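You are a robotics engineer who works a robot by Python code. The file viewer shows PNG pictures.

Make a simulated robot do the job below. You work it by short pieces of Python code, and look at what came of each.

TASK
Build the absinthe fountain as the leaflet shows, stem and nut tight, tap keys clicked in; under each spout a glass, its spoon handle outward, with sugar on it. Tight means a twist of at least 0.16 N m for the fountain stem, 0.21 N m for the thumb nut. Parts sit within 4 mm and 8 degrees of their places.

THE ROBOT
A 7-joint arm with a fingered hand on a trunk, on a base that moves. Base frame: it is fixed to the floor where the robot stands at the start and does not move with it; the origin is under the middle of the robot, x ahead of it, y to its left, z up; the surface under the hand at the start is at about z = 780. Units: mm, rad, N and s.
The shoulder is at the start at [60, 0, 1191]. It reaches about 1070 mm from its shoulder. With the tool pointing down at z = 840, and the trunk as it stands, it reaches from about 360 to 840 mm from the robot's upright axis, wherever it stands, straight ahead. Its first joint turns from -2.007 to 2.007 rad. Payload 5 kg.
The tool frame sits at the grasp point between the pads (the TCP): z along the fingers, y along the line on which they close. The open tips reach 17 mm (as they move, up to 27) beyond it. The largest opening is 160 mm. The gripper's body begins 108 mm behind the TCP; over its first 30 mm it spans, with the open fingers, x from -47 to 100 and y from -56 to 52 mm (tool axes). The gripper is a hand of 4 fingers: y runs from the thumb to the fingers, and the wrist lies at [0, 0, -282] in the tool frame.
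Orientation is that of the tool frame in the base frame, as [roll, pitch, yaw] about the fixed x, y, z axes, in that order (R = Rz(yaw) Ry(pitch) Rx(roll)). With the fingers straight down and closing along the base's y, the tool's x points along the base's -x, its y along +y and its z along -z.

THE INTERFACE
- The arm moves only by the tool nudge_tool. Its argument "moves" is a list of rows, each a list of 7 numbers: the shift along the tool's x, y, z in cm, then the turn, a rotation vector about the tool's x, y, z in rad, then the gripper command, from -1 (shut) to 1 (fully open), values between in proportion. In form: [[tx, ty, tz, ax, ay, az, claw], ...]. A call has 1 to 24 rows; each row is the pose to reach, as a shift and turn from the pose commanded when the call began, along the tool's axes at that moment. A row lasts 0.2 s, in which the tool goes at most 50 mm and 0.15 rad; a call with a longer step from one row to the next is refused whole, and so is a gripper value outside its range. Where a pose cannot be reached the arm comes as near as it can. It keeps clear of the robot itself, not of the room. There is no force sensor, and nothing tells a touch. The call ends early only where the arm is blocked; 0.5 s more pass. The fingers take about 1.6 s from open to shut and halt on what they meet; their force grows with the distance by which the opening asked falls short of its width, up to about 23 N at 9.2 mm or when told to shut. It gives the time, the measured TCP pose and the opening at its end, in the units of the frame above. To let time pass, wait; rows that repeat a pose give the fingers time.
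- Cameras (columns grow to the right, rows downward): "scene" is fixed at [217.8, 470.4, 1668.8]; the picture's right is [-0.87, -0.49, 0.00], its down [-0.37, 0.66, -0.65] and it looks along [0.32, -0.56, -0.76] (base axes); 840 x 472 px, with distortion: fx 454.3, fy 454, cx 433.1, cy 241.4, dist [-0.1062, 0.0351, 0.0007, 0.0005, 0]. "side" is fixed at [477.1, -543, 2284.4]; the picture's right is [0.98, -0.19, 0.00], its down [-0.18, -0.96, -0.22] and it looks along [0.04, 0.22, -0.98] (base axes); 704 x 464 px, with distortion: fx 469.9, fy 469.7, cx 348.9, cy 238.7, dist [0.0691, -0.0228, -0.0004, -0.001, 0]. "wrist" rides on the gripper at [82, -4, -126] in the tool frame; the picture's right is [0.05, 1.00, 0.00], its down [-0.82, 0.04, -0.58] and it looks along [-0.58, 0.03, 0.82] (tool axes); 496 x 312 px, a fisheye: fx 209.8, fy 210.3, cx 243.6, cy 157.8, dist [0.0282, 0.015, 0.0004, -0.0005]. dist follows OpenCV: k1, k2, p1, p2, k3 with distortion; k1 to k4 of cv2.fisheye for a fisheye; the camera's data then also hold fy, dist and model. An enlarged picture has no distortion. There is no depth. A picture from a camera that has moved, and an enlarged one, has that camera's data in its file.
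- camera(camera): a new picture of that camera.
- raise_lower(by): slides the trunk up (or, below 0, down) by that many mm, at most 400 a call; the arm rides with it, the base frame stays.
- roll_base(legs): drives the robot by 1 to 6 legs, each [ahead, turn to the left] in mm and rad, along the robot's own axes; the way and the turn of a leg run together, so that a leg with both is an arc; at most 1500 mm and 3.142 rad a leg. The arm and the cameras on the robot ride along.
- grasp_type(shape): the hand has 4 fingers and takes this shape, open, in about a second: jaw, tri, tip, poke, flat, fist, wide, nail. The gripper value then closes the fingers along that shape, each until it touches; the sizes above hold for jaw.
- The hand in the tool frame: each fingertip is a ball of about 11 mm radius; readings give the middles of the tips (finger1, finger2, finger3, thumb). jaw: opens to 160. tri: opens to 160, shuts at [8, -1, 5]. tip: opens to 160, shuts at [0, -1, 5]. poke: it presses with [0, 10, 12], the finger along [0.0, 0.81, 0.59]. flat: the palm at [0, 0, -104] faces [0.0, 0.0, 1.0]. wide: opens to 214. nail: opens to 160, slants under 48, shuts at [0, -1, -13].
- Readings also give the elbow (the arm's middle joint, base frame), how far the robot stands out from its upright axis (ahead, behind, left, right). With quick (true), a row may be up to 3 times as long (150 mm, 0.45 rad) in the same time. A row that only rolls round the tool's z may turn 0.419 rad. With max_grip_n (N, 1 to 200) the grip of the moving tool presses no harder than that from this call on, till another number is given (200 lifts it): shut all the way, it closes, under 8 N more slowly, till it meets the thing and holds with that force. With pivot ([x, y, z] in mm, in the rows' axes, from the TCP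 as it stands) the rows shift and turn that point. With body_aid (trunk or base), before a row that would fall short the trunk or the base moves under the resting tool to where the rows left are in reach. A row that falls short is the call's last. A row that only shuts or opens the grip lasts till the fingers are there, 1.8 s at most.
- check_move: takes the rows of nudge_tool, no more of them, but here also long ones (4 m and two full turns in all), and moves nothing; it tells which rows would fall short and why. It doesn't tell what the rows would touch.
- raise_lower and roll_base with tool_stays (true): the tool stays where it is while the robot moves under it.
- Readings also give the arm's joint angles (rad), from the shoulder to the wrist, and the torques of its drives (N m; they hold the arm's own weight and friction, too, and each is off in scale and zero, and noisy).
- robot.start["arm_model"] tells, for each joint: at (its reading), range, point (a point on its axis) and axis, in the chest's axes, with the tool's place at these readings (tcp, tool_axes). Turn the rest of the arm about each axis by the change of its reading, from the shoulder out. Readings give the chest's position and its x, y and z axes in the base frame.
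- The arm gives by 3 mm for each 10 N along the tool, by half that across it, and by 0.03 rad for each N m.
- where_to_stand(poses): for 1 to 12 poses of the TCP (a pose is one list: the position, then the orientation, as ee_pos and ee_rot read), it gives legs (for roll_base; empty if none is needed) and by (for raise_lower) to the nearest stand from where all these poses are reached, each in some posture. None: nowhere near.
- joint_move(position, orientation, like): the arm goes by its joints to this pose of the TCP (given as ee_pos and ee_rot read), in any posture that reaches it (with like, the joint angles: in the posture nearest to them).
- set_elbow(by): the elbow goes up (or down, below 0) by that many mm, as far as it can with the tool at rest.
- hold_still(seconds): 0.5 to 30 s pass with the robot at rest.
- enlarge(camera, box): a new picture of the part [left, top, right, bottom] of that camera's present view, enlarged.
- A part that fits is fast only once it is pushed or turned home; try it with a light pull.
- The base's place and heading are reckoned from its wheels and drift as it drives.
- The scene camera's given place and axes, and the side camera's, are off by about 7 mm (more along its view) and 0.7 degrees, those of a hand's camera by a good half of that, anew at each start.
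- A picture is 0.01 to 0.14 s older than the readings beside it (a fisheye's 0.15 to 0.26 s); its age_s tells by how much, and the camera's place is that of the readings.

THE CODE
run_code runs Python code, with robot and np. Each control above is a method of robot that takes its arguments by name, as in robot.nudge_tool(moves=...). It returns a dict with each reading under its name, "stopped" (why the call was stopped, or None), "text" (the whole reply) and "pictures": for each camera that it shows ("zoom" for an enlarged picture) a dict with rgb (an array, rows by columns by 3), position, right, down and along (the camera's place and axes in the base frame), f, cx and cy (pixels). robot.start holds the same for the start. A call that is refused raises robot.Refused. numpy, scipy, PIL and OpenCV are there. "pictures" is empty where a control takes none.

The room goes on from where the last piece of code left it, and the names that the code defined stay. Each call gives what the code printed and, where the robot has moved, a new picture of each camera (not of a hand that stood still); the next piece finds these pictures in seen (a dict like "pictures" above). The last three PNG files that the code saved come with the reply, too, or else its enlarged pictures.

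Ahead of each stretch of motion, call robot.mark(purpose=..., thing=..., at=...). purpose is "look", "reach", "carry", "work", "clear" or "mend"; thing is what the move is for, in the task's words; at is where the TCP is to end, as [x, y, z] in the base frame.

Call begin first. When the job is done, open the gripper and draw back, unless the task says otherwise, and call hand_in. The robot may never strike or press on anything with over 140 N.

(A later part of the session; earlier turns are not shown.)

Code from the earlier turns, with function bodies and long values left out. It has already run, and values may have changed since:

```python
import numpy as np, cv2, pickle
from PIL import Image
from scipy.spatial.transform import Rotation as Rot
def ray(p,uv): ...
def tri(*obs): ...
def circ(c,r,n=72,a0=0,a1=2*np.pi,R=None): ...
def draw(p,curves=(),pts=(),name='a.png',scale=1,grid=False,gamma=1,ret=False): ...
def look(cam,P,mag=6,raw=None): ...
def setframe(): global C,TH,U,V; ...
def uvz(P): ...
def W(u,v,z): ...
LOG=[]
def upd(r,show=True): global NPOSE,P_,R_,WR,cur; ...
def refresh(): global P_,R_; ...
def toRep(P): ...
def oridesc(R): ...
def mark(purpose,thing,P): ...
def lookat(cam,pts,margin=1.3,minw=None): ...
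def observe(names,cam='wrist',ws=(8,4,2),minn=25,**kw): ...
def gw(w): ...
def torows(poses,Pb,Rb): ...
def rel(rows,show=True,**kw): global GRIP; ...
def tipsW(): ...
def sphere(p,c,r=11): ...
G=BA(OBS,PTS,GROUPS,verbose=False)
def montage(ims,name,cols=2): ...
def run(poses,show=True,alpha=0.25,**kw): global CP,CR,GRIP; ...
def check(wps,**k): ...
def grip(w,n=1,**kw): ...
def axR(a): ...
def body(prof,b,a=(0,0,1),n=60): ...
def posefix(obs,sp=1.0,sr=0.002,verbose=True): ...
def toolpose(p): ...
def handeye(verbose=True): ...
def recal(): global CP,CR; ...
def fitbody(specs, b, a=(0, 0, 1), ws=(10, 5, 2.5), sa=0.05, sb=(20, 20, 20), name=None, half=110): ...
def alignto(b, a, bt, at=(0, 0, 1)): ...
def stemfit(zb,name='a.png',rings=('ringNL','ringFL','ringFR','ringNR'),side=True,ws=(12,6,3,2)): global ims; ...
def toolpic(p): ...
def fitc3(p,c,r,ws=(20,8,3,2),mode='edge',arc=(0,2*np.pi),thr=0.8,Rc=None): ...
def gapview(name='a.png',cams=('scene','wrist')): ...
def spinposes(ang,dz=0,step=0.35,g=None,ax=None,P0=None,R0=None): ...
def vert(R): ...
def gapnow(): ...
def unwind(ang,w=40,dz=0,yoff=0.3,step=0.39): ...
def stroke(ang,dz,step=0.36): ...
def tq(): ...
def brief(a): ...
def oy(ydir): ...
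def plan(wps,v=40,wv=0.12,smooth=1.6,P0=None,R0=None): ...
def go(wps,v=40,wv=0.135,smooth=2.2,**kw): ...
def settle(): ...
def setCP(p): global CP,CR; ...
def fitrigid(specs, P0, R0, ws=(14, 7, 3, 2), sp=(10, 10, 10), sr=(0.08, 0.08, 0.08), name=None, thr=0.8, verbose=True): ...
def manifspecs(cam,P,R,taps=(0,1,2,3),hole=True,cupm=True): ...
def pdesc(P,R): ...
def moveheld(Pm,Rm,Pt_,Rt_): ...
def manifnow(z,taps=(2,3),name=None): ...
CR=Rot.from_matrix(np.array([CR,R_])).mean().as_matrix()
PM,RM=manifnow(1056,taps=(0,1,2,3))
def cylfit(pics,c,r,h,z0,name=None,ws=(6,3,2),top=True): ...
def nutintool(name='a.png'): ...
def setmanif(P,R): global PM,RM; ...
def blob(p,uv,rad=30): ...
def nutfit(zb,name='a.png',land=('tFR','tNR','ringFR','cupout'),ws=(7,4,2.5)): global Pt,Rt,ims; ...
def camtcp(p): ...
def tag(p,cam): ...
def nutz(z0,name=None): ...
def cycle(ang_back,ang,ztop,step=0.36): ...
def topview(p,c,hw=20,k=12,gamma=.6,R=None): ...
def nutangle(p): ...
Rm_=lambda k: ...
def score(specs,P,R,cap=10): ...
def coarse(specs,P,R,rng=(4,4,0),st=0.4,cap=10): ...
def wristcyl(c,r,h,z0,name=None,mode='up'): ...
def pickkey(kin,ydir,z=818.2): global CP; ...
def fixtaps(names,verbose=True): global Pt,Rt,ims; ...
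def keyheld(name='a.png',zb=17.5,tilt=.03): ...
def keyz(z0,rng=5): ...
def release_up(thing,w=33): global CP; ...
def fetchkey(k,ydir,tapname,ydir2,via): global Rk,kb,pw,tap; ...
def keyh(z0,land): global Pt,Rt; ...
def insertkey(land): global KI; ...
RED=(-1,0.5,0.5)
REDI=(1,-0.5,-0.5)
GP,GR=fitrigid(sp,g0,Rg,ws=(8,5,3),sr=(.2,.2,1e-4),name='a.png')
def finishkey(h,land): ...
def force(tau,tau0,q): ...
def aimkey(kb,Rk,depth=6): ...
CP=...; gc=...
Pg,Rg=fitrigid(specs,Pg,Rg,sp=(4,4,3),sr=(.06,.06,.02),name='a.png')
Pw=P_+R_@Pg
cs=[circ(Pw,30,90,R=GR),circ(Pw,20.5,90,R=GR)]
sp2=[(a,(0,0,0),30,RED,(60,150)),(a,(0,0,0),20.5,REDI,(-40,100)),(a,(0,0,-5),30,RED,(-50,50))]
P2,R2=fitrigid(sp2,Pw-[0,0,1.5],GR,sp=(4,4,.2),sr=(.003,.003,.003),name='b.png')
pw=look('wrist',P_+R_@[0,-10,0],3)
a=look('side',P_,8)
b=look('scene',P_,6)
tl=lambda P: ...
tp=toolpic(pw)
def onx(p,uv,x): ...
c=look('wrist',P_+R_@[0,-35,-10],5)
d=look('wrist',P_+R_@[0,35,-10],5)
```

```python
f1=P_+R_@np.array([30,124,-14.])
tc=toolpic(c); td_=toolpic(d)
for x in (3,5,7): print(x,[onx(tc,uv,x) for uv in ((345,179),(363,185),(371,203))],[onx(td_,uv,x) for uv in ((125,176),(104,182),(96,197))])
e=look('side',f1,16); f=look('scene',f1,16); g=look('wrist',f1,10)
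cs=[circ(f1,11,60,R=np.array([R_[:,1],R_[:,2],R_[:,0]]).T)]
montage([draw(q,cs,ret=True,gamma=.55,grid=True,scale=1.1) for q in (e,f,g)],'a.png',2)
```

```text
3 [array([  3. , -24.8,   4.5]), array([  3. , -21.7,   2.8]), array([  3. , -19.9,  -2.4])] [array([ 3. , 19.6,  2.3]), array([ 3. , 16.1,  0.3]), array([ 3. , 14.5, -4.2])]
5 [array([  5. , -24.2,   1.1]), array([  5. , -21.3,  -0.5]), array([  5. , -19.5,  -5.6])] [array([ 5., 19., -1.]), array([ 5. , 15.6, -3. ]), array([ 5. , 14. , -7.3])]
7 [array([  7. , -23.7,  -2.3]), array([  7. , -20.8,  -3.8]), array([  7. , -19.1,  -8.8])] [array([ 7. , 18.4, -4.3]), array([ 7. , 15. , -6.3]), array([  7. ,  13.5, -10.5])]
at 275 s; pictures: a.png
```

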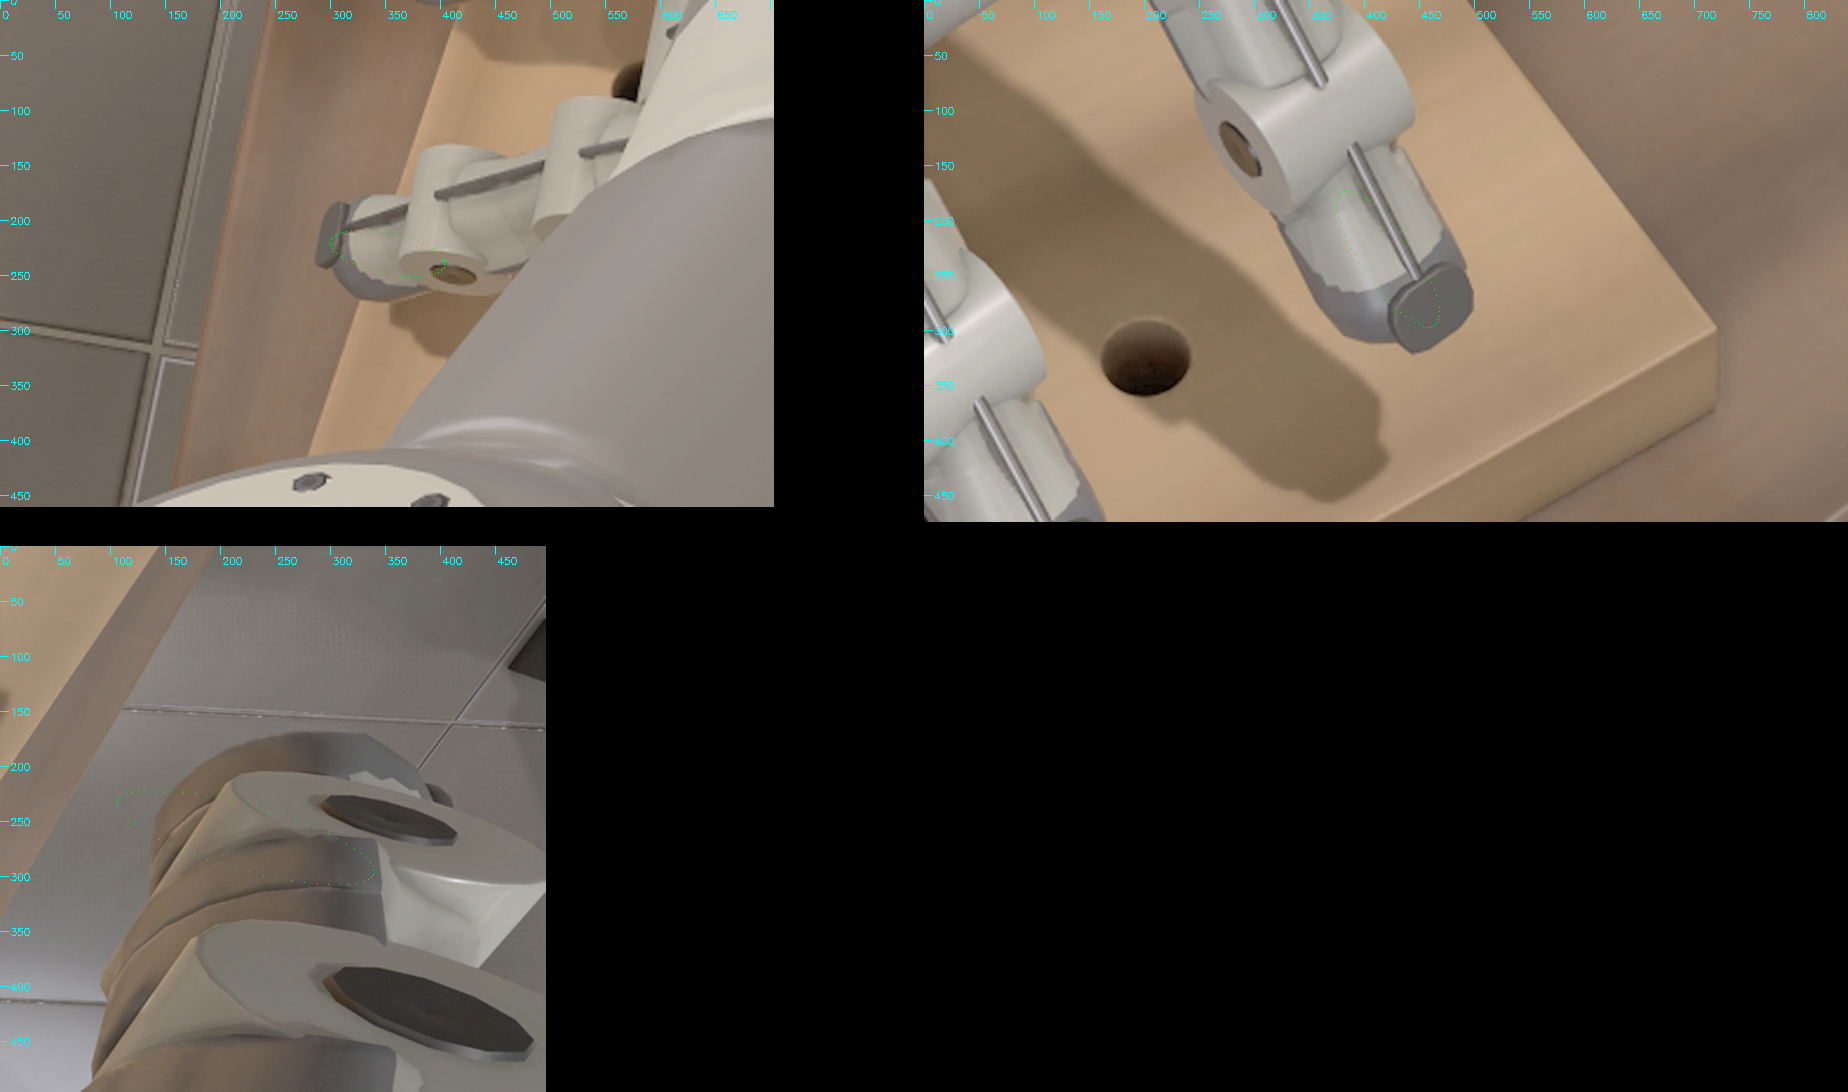

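```python
Pn=W(-10.3,301,801.6)
mark('mend','red gasket',Pn)
go([(W(-10.3,301,812),oy(180),None,12),(Pn,oy(180),None,5)],alpha=0)
settle(); print(cur['width'],cur['fingertips'],uvz(P_))
pw=look('wrist',P_+R_@[0,-14,-8],3); tp=toolpic(pw)
a=look('side',P_,8); b=look('scene',P_,6)
cs=[circ(P2,30,90,R=GR),circ(P2,20.5,90,R=GR)]
montage([draw(pw,cs,ret=True,gamma=.7,scale=1.6)]+[draw(q,cs,ret=True,gamma=.7) for q in (a,b)],'a.png',2)
```

```text
t 276.1 stop None uvz [ -9.1 302.5 803.2] ori z=[ 0.008 -0.001 -1.   ] ydir=180.0 yz=-0.008 w 21.3 
  q [-0.23, 1.134, 0.935, 1.932, -1.574, 1.004, -1.826] tau [-2.84, -20.73, 5.99, -3.76, -0.01, -0.4, -0.06]
  cmd [-10.3 301.  801.6] err [1.2 1.5 1.6] [-0.001 -0.008 -0.   ] rows 6 tips [0.8, 20.9, -11.7] [-0.6, -22.6, -14.3]
21.2 [[30.1, 123.1, -12.7], [0.8, 20.9, -11.7], [-30.6, 122.3, -11.4], [-0.6, -22.6, -14.3]] [ -9.157 302.631 802.7  ]
at 277 s; pictures: scene, wrist, side, a.png
```

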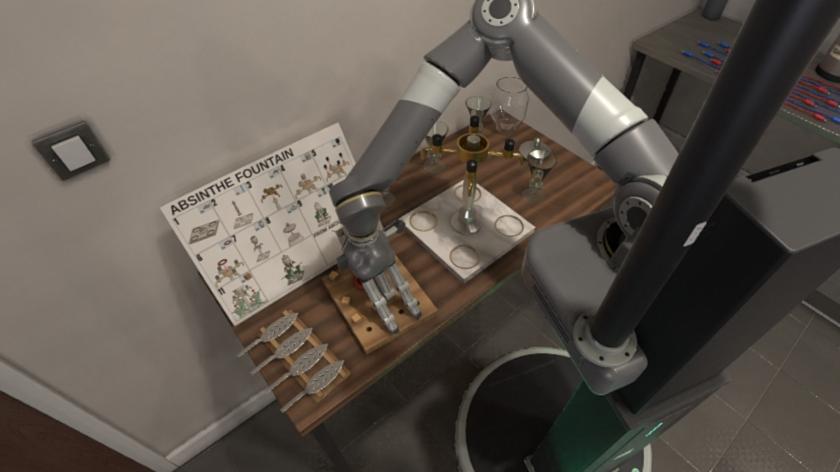

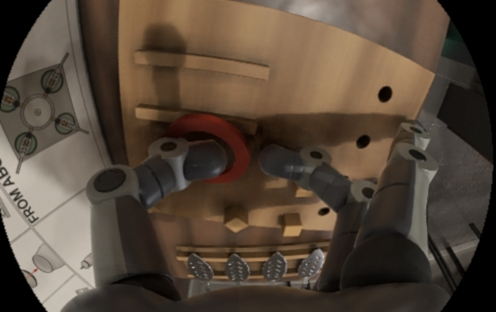

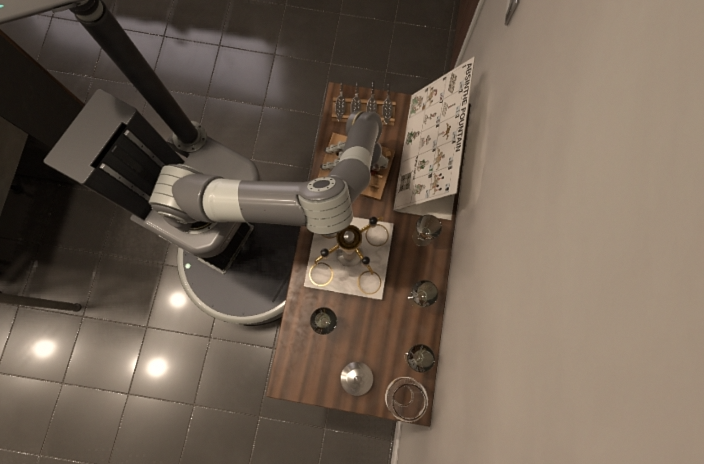

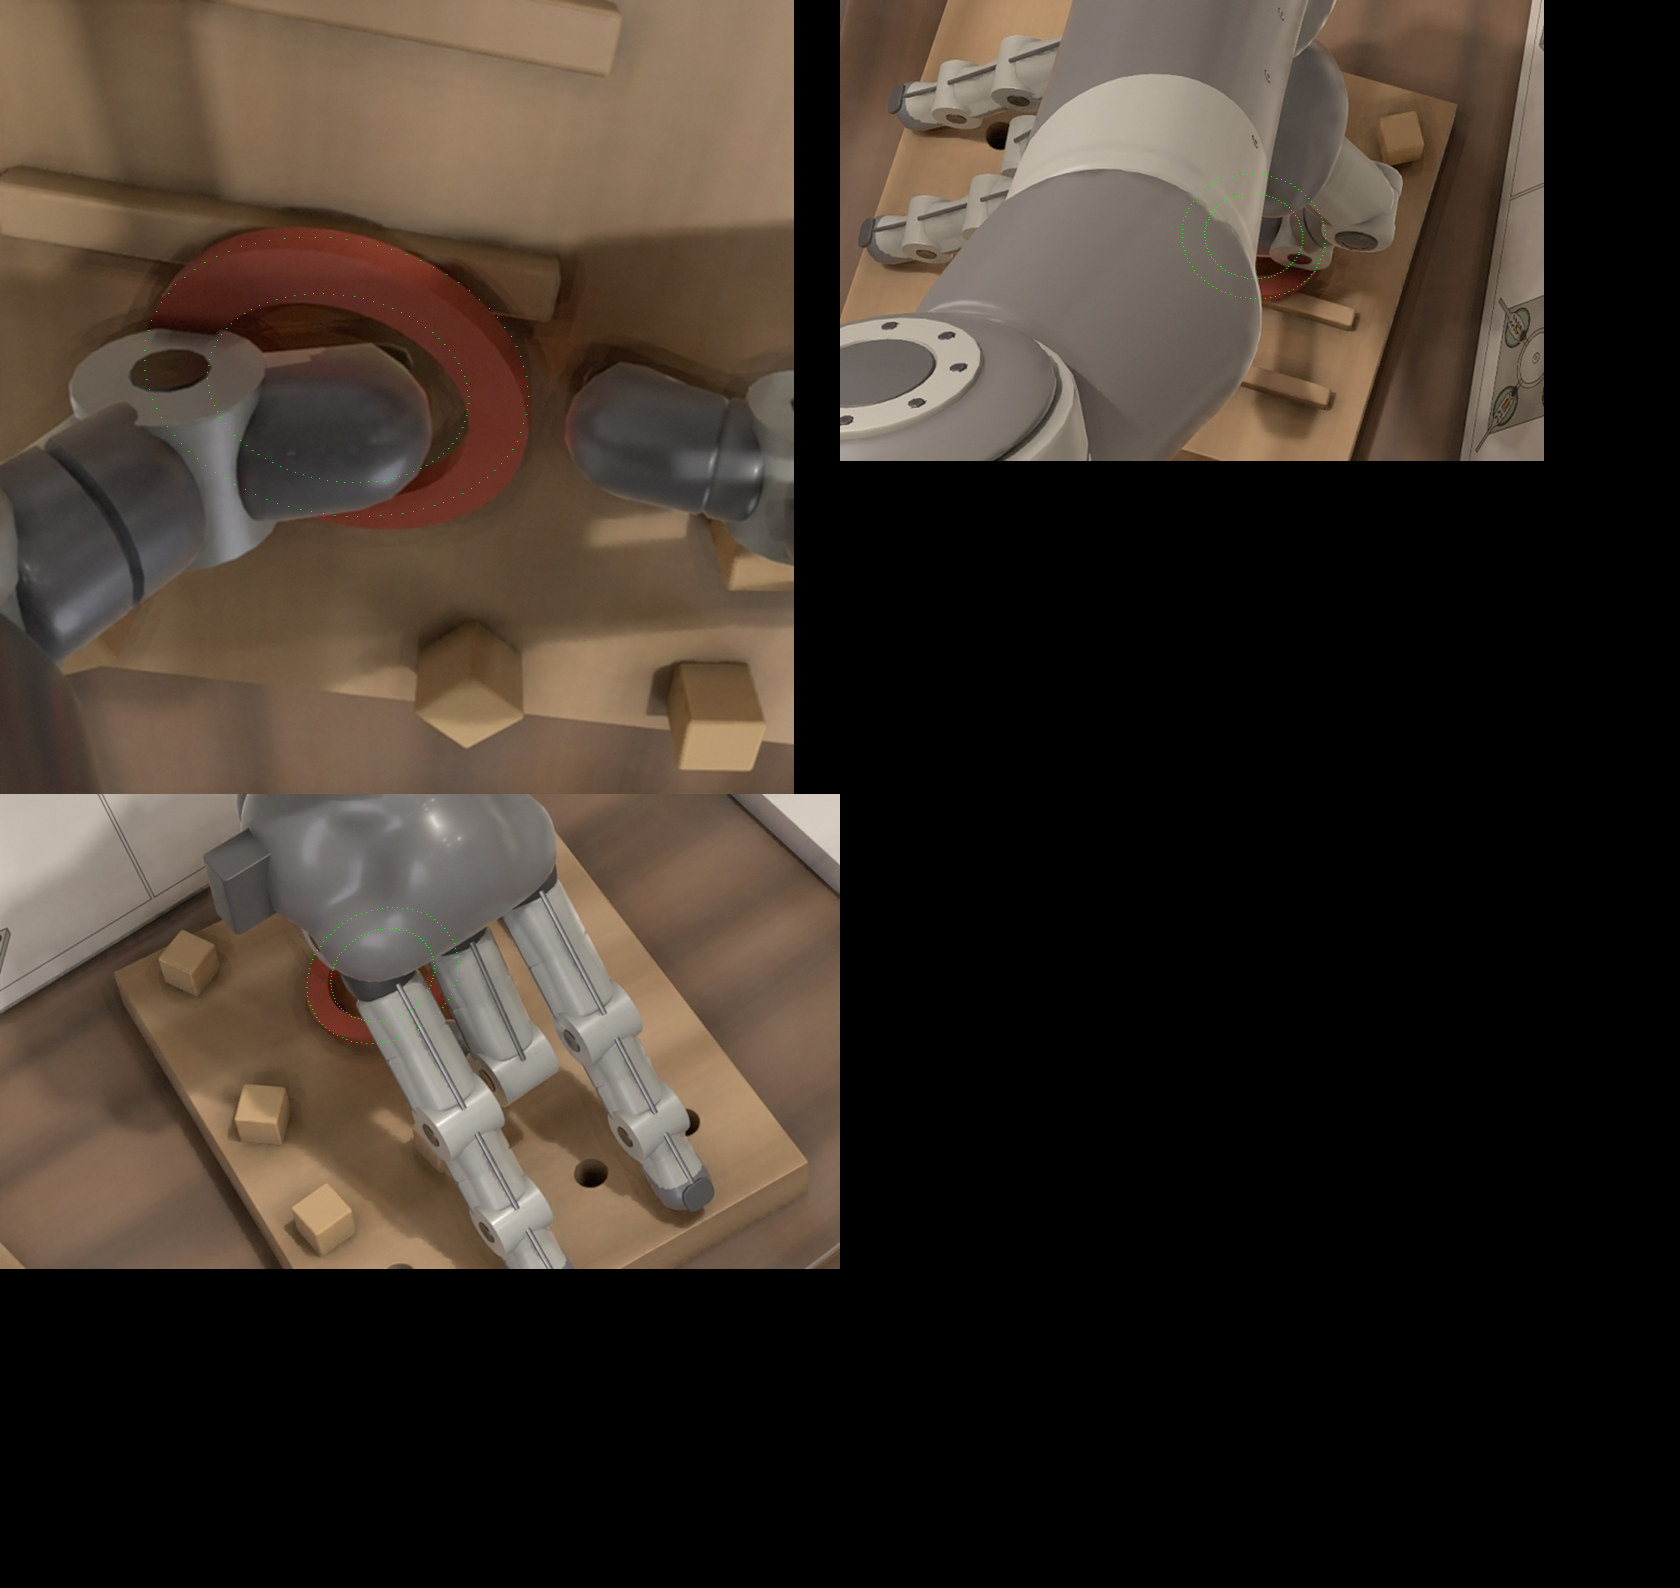

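```python
run([(CP+[0,0,.5],CR,-1.)],alpha=0,max_grip_n=6)
mark('carry','red gasket',W(0.84,-0.29,1071))
go([(CP+[0,0,32],CR,None,8)])
settle(); print(cur['width'],cur['fingertips'],uvz(P_))
pw=look('wrist',P_+R_@[0,-14,-8],3); tp=toolpic(pw)
a=look('side',P_,8); b=look('scene',P_,6)
cs=[circ(P2,30,90,R=GR),circ(P2,20.5,90,R=GR)]
montage([draw(pw,[],ret=True,gamma=.7,scale=1.6)]+[draw(q,cs,ret=True,gamma=.7) for q in (b,)],'a.png',2)
```

```text
t 278.8 stop None uvz [-12.3 302.1 803.2] ori z=[-0.011  0.002 -1.   ] ydir=-179.8 yz=0.011 w 5.7 
  q [-0.225, 1.14, 0.941, 1.929, -1.557, 1.011, -1.85] tau [-0.98, -20.96, 6.0, -5.92, -1.21, -0.16, -0.01]
  cmd [-10.3 301.  802.1] err [-2.   1.1  1.1] [0.002 0.011 0.004] rows 1 tips [0.0, 11.4, -11.6] [0.0, -15.5, -14.5]
t 280.5 stop None uvz [-11.7 300.8 833. ] ori z=[ 0.002 -0.001 -1.   ] ydir=-180.0 yz=-0.002 w 5.2 
  q [-0.202, 1.079, 0.979, 1.955, -1.515, 1.035, -1.873] tau [-1.71, -21.2, 8.66, -5.07, -0.09, 0.04, -0.16]
  cmd [-10.3 301.  834.1] err [-1.4 -0.2 -1.1] [-0.001 -0.002  0.001] rows 7 tips [0.1, 12.3, -11.6] [0.0, -15.5, -14.5]
5.2 [[30.2, 111.9, -3.8], [0.1, 12.3, -11.6], [-30.2, 110.3, -3.7], [0.0, -15.5, -14.5]] [-11.784 300.842 832.7  ]
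at 281 s; pictures: scene, wrist, side, a.png
```

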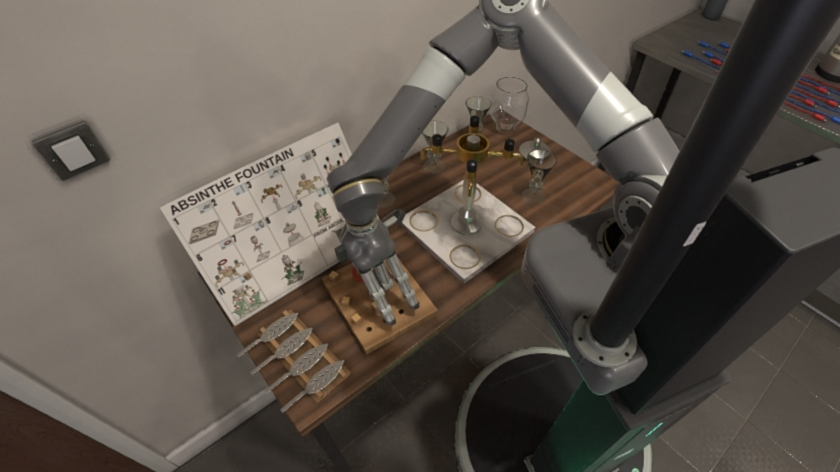

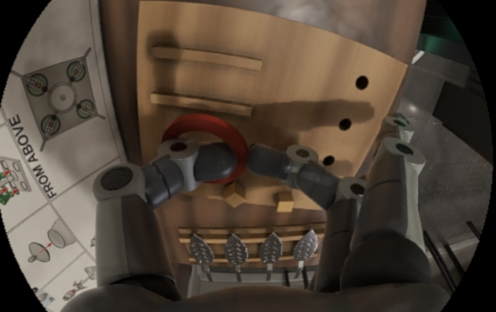

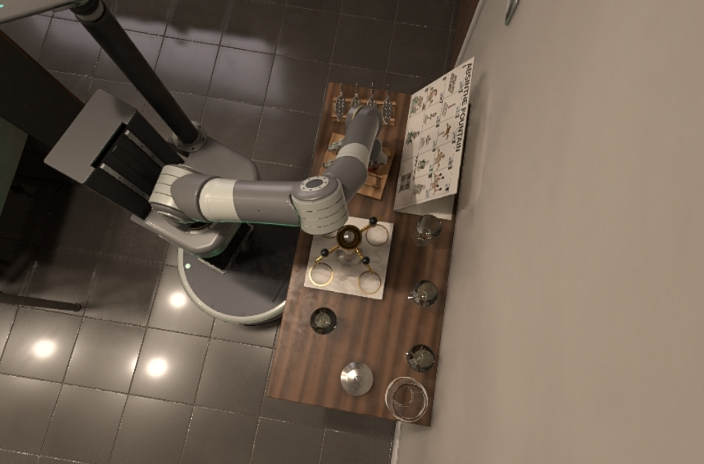

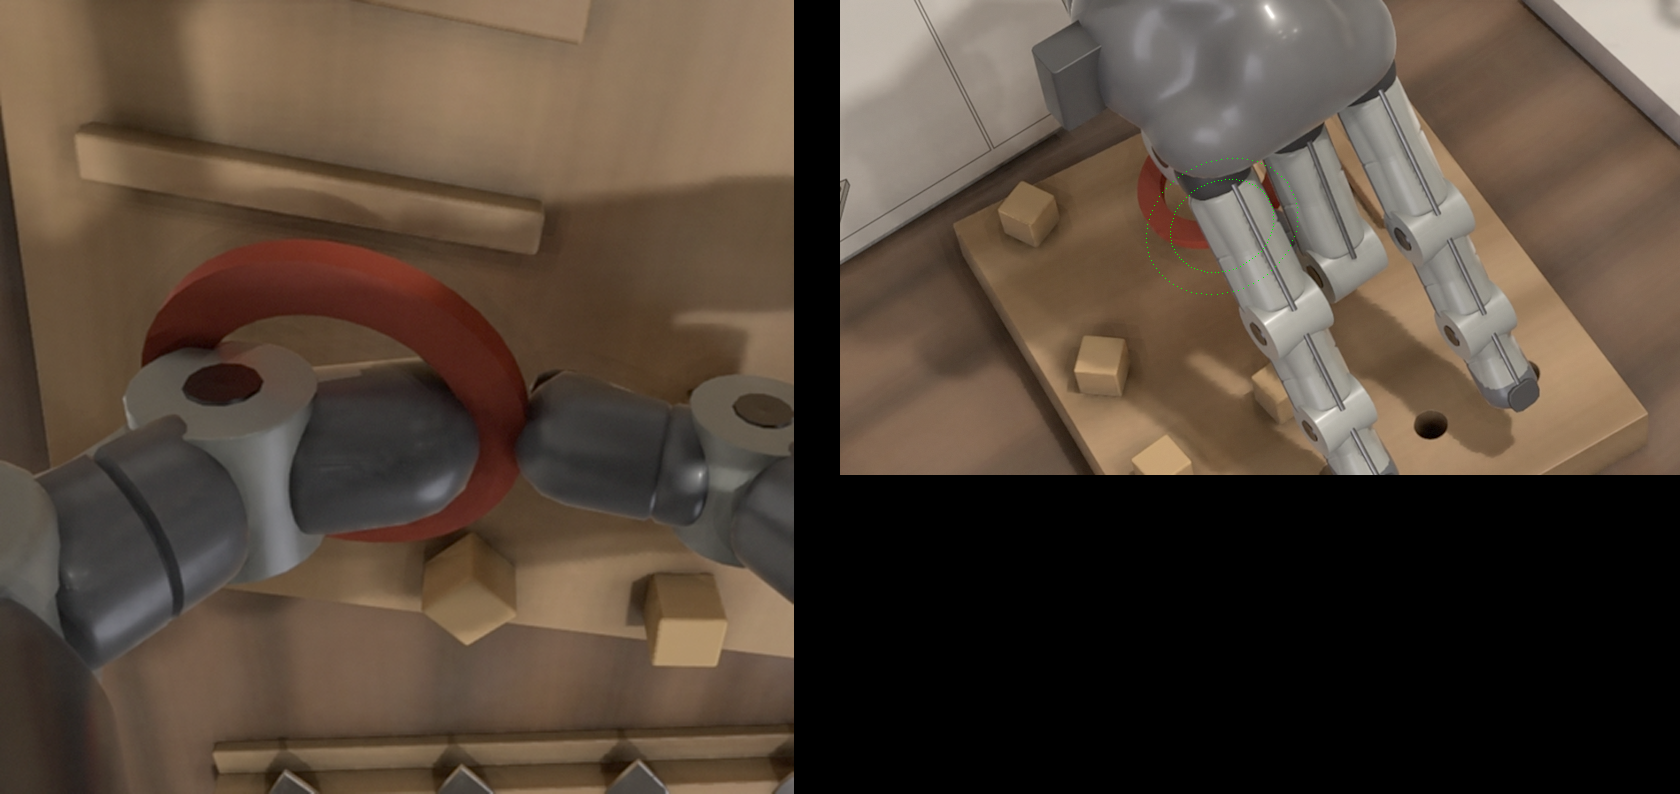

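```python
def ringspec(tp): return [(tp,(0,0,0),30,RED,(150,200)),(tp,(0,0,0),20.5,REDI,(-100,30)),(tp,(0,0,-5),30,RED,(-75,40))]
Rg0=R_.T@GR
Pg,Rg=fitrigid(ringspec(tp),np.array([0,-27,-9.]),Rg0,sp=(4,4,3),sr=(.1,.1,.02),name='a.png'); print(Pg.round(2),Rg[:,2].round(3))
im=draw(tp,[circ(Pg+Rg@[0,0,z],r,120,R=Rg) for r in (30,20.5) for z in (0,-5)],ret=True,gamma=.6,scale=2.5); Image.fromarray(im).save('a.png')
```

```text
inliers to:6/8 to:29/29 to:42/45
[ -0.91 -26.4   -9.67] [-0.147 -0.155 -0.977]
at 281 s; pictures: a.png
```

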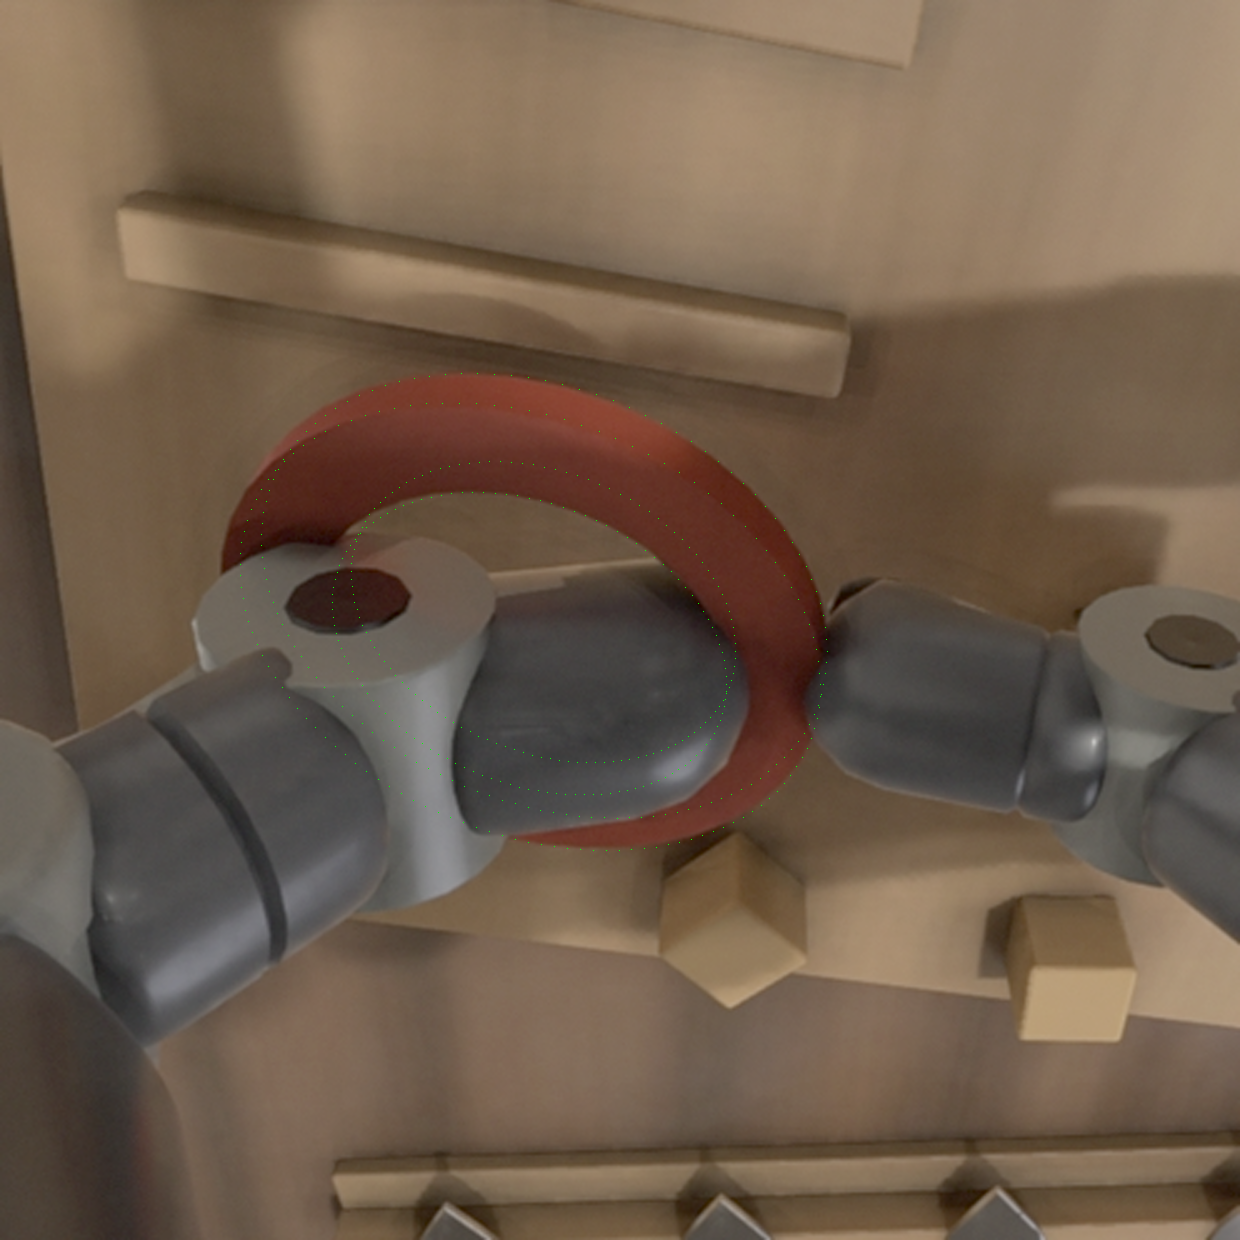

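```python
def align(a,b):
    a=np.array(a,float)/np.linalg.norm(a); b=np.array(b,float)/np.linalg.norm(b); w=np.cross(a,b); s=np.linalg.norm(w)
    return Rot.from_rotvec(w/max(s,1e-9)*np.arctan2(s,a@b)).as_matrix()
tl20=np.radians(20); nW=np.cos(tl20)*np.array([0,0,1.])-np.sin(tl20)*V
RH=align(oy(90)@Rg[:,2],nW)@oy(90); print(oridesc(RH))
gm=Pg+Rg@[0,0,-2.5]+[-1,0,1.5]   # ring middle in the tool
def tcpfor(c): return np.array(c)-RH@gm
PH=tcpfor(W(0.84,-0.29-1,1090)); print(uvz(PH))
for nm,q in dict(nail=(0,-11,1),nailc=(8,-11,1),nailc2=(-8,-11,1),knuckle=(0,-41,-10),fnail=(0,8,1),sp1=(30,111,7),sp3=(-30,111,7),cam=(100,0,-110)).items(): print(nm,uvz(PH+RH@np.array(q,float)).round(1))
wps=[(W(-11,295,900),oy(170),None,30),(W(-8,235,1085),oy(135),None),(W(-2,90,1115),RH,None),(PH+[0,0,8],RH,None,25),(PH,RH,None,8)]
check(wps)
```

```text
z=[ 0.143  0.185 -0.972] ydir=87.8 yz=0.192
[   1.096   25.381 1089.231]
nail [   0.8   14.8 1086.1]
nailc [  -7.1   15.3 1085.1]
nailc2 [   8.7   14.3 1087.2]
knuckle [  -1.9  -16.7 1091.1]
fnail [   1.5   33.4 1089.8]
sp1 [ -23.5  137.4 1099.8]
sp3 [  35.9  133.6 1107.8]
cam [-113.6   11.4 1182.8]
every row is in reach
fingertips at the last pose, as now bent (base frame): [[548.0, -141.0, 1110.0], [533.0, -244.0, 1103.0], [601.0, -168.0, 1117.0], [522.0, -270.0, 1099.0]]
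at 281 s; pictures: scene, wrist, side
```

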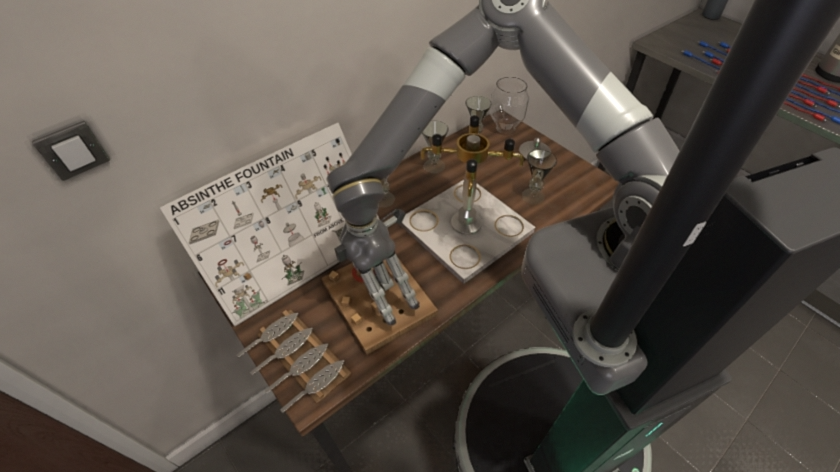

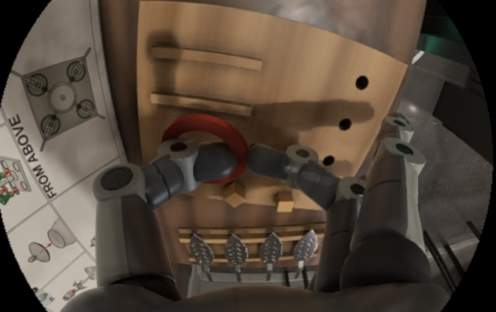

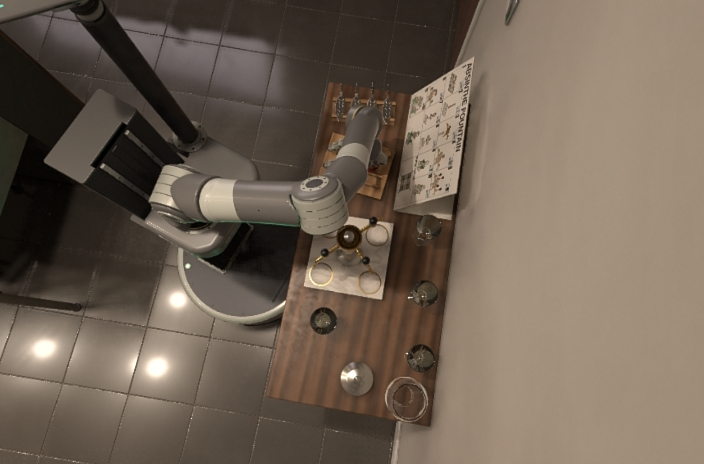

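```python
mark('carry','red gasket',PH-[0,0,14])
go(wps)
settle(); print(cur['width'],cur['fingertips'],uvz(P_))
ctr=W(0.84,-0.29,1070)
pw=look('wrist',ctr,3); tp=toolpic(pw)
a=look('side',ctr,9); b=look('scene',ctr,9)
Pr,Rr=P_+R_@Pg,R_@Rg
CUP=PM.copy(); print(uvz(CUP))
cs=[circ(Pr+Rr@[0,0,z],r,120,R=Rr) for r in (30,20.5) for z in (0,-5)]+[circ(CUP,r,120) for r in (31,35.1)]
montage([draw(pw,cs,ret=True,gamma=.7,scale=1.6)]+[draw(q,cs,ret=True,gamma=.7) for q in (a,b)],'a.png',2)
```

```text
t 285.2 stop None uvz [   1.2   24.5 1088. ] ori z=[ 0.141  0.19  -0.972] ydir=87.8 yz=0.197 w 3.9 
  q [1.154, 0.663, 1.724, 2.244, -0.934, 1.07, -1.22] tau [-1.6, -8.87, 6.09, -10.35, 0.04, -0.47, 0.03]
  cmd [   1.1   25.4 1089.2] err [ 0.2 -0.8 -1.2] [0.004 0.003 0.   ] rows 20 tips [0.0, 10.9, -11.1] [0.0, -15.5, -14.5]
3.9 [[30.1, 109.9, -3.8], [0.0, 10.9, -11.1], [-29.8, 108.9, -4.0], [0.0, -15.5, -14.5]] [   1.1     24.372 1088.3  ]
[   0.844   -0.287 1055.941]
at 286 s; pictures: scene, wrist, side, a.png
```

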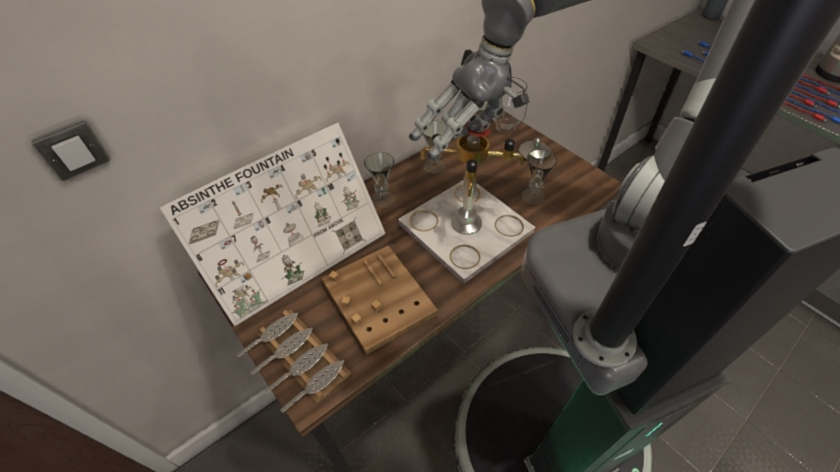

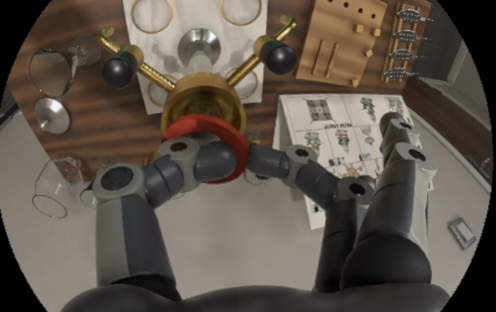

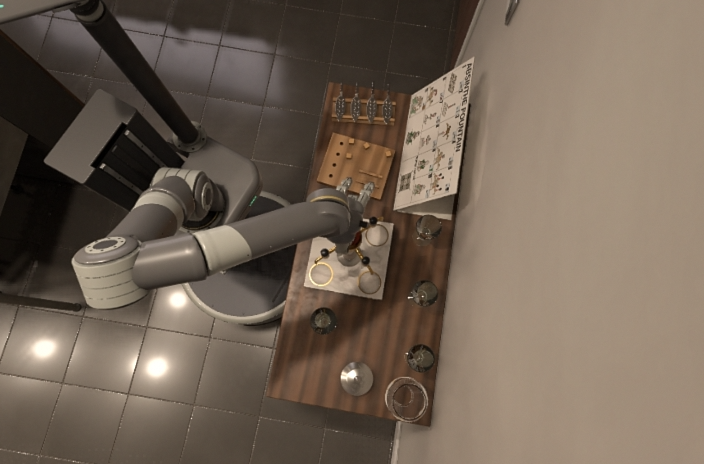

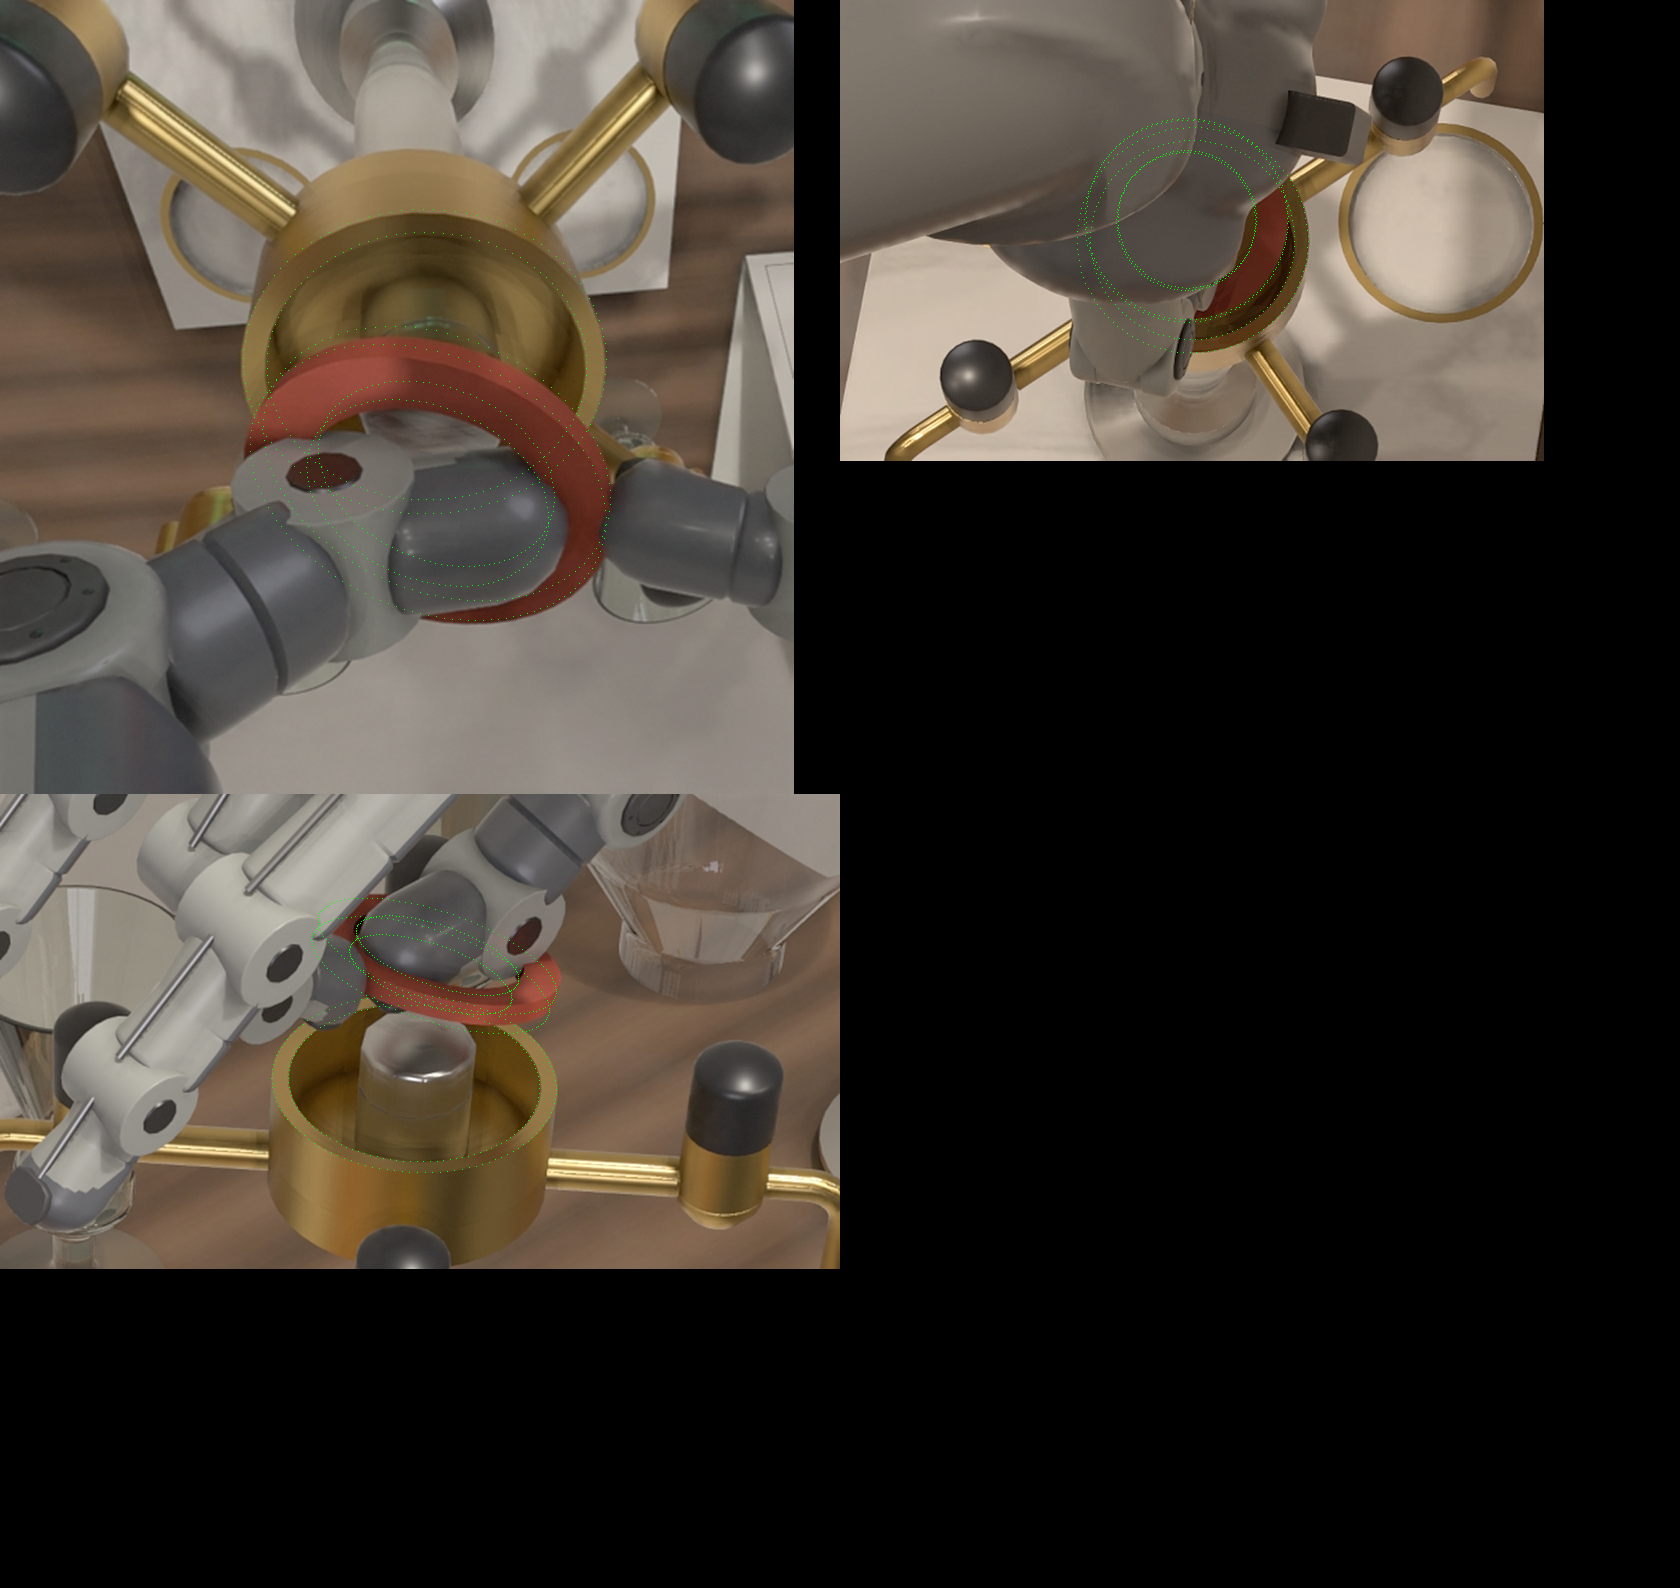

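```python
ims=[]
try: fixtaps(['ringNL','ringNR','tNL','tNR','cupout'])
except Exception as ex: print('fix',ex)
print(list(G.keys()))
b=look('scene',ctr+[0,0,15],16); a=look('side',ctr+[0,0,15],16); pw=look('wrist',ctr+[0,0,15],4.2)
montage([draw(pw,[],ret=True,gamma=.7,scale=1.6,grid=True)]+[draw(q,[],ret=True,gamma=.7,grid=True) for q in (a,b)],'a.png',2)
```

```text
ringNL wrist d [ 0.5 -0.4] dr 0.02 68 0.15
ringNR wrist d [ 0.6 -0.3] dr -0.03 90 0.13
tNL wrist d [ 0.4 -0.5] dr 0.08 49 0.36
tNR wrist d [ 0.5 -0. ] dr -0.65 42 0.56
cupout wrist d [ 0.5 -0.6] dr 0.06 50 0.27
posefix p171 [ 0.7 -0.4 -0.3  0.2 -1.6 -0.3] rms 0.29
tool [   1.95   25.64 1088.47] reading [   1.1    24.37 1088.3 ] cmd [   1.13   25.17 1088.92]
['ringNL', 'ringFL', 'ringFR', 'ringNR', 'boss', 'cup', 't1', 't2', 't3', 't4', 'stemtop', 'gA', 'gB', 'gC', 'gD', 'gC_o', 'gD_o', 'gA_o', 'gB_o', 'resrim', 'lid', 'trayFL', 'trayNR', 'trayNL', 'tip1', 'tip2', 'tip3', 'h1', 'h2', 'h3', 'h4', 'baseFL', 'tNL', 'tFL', 'tFR', 'tNR', 'cupin', 'cupout']
at 286 s; pictures: a.png
```

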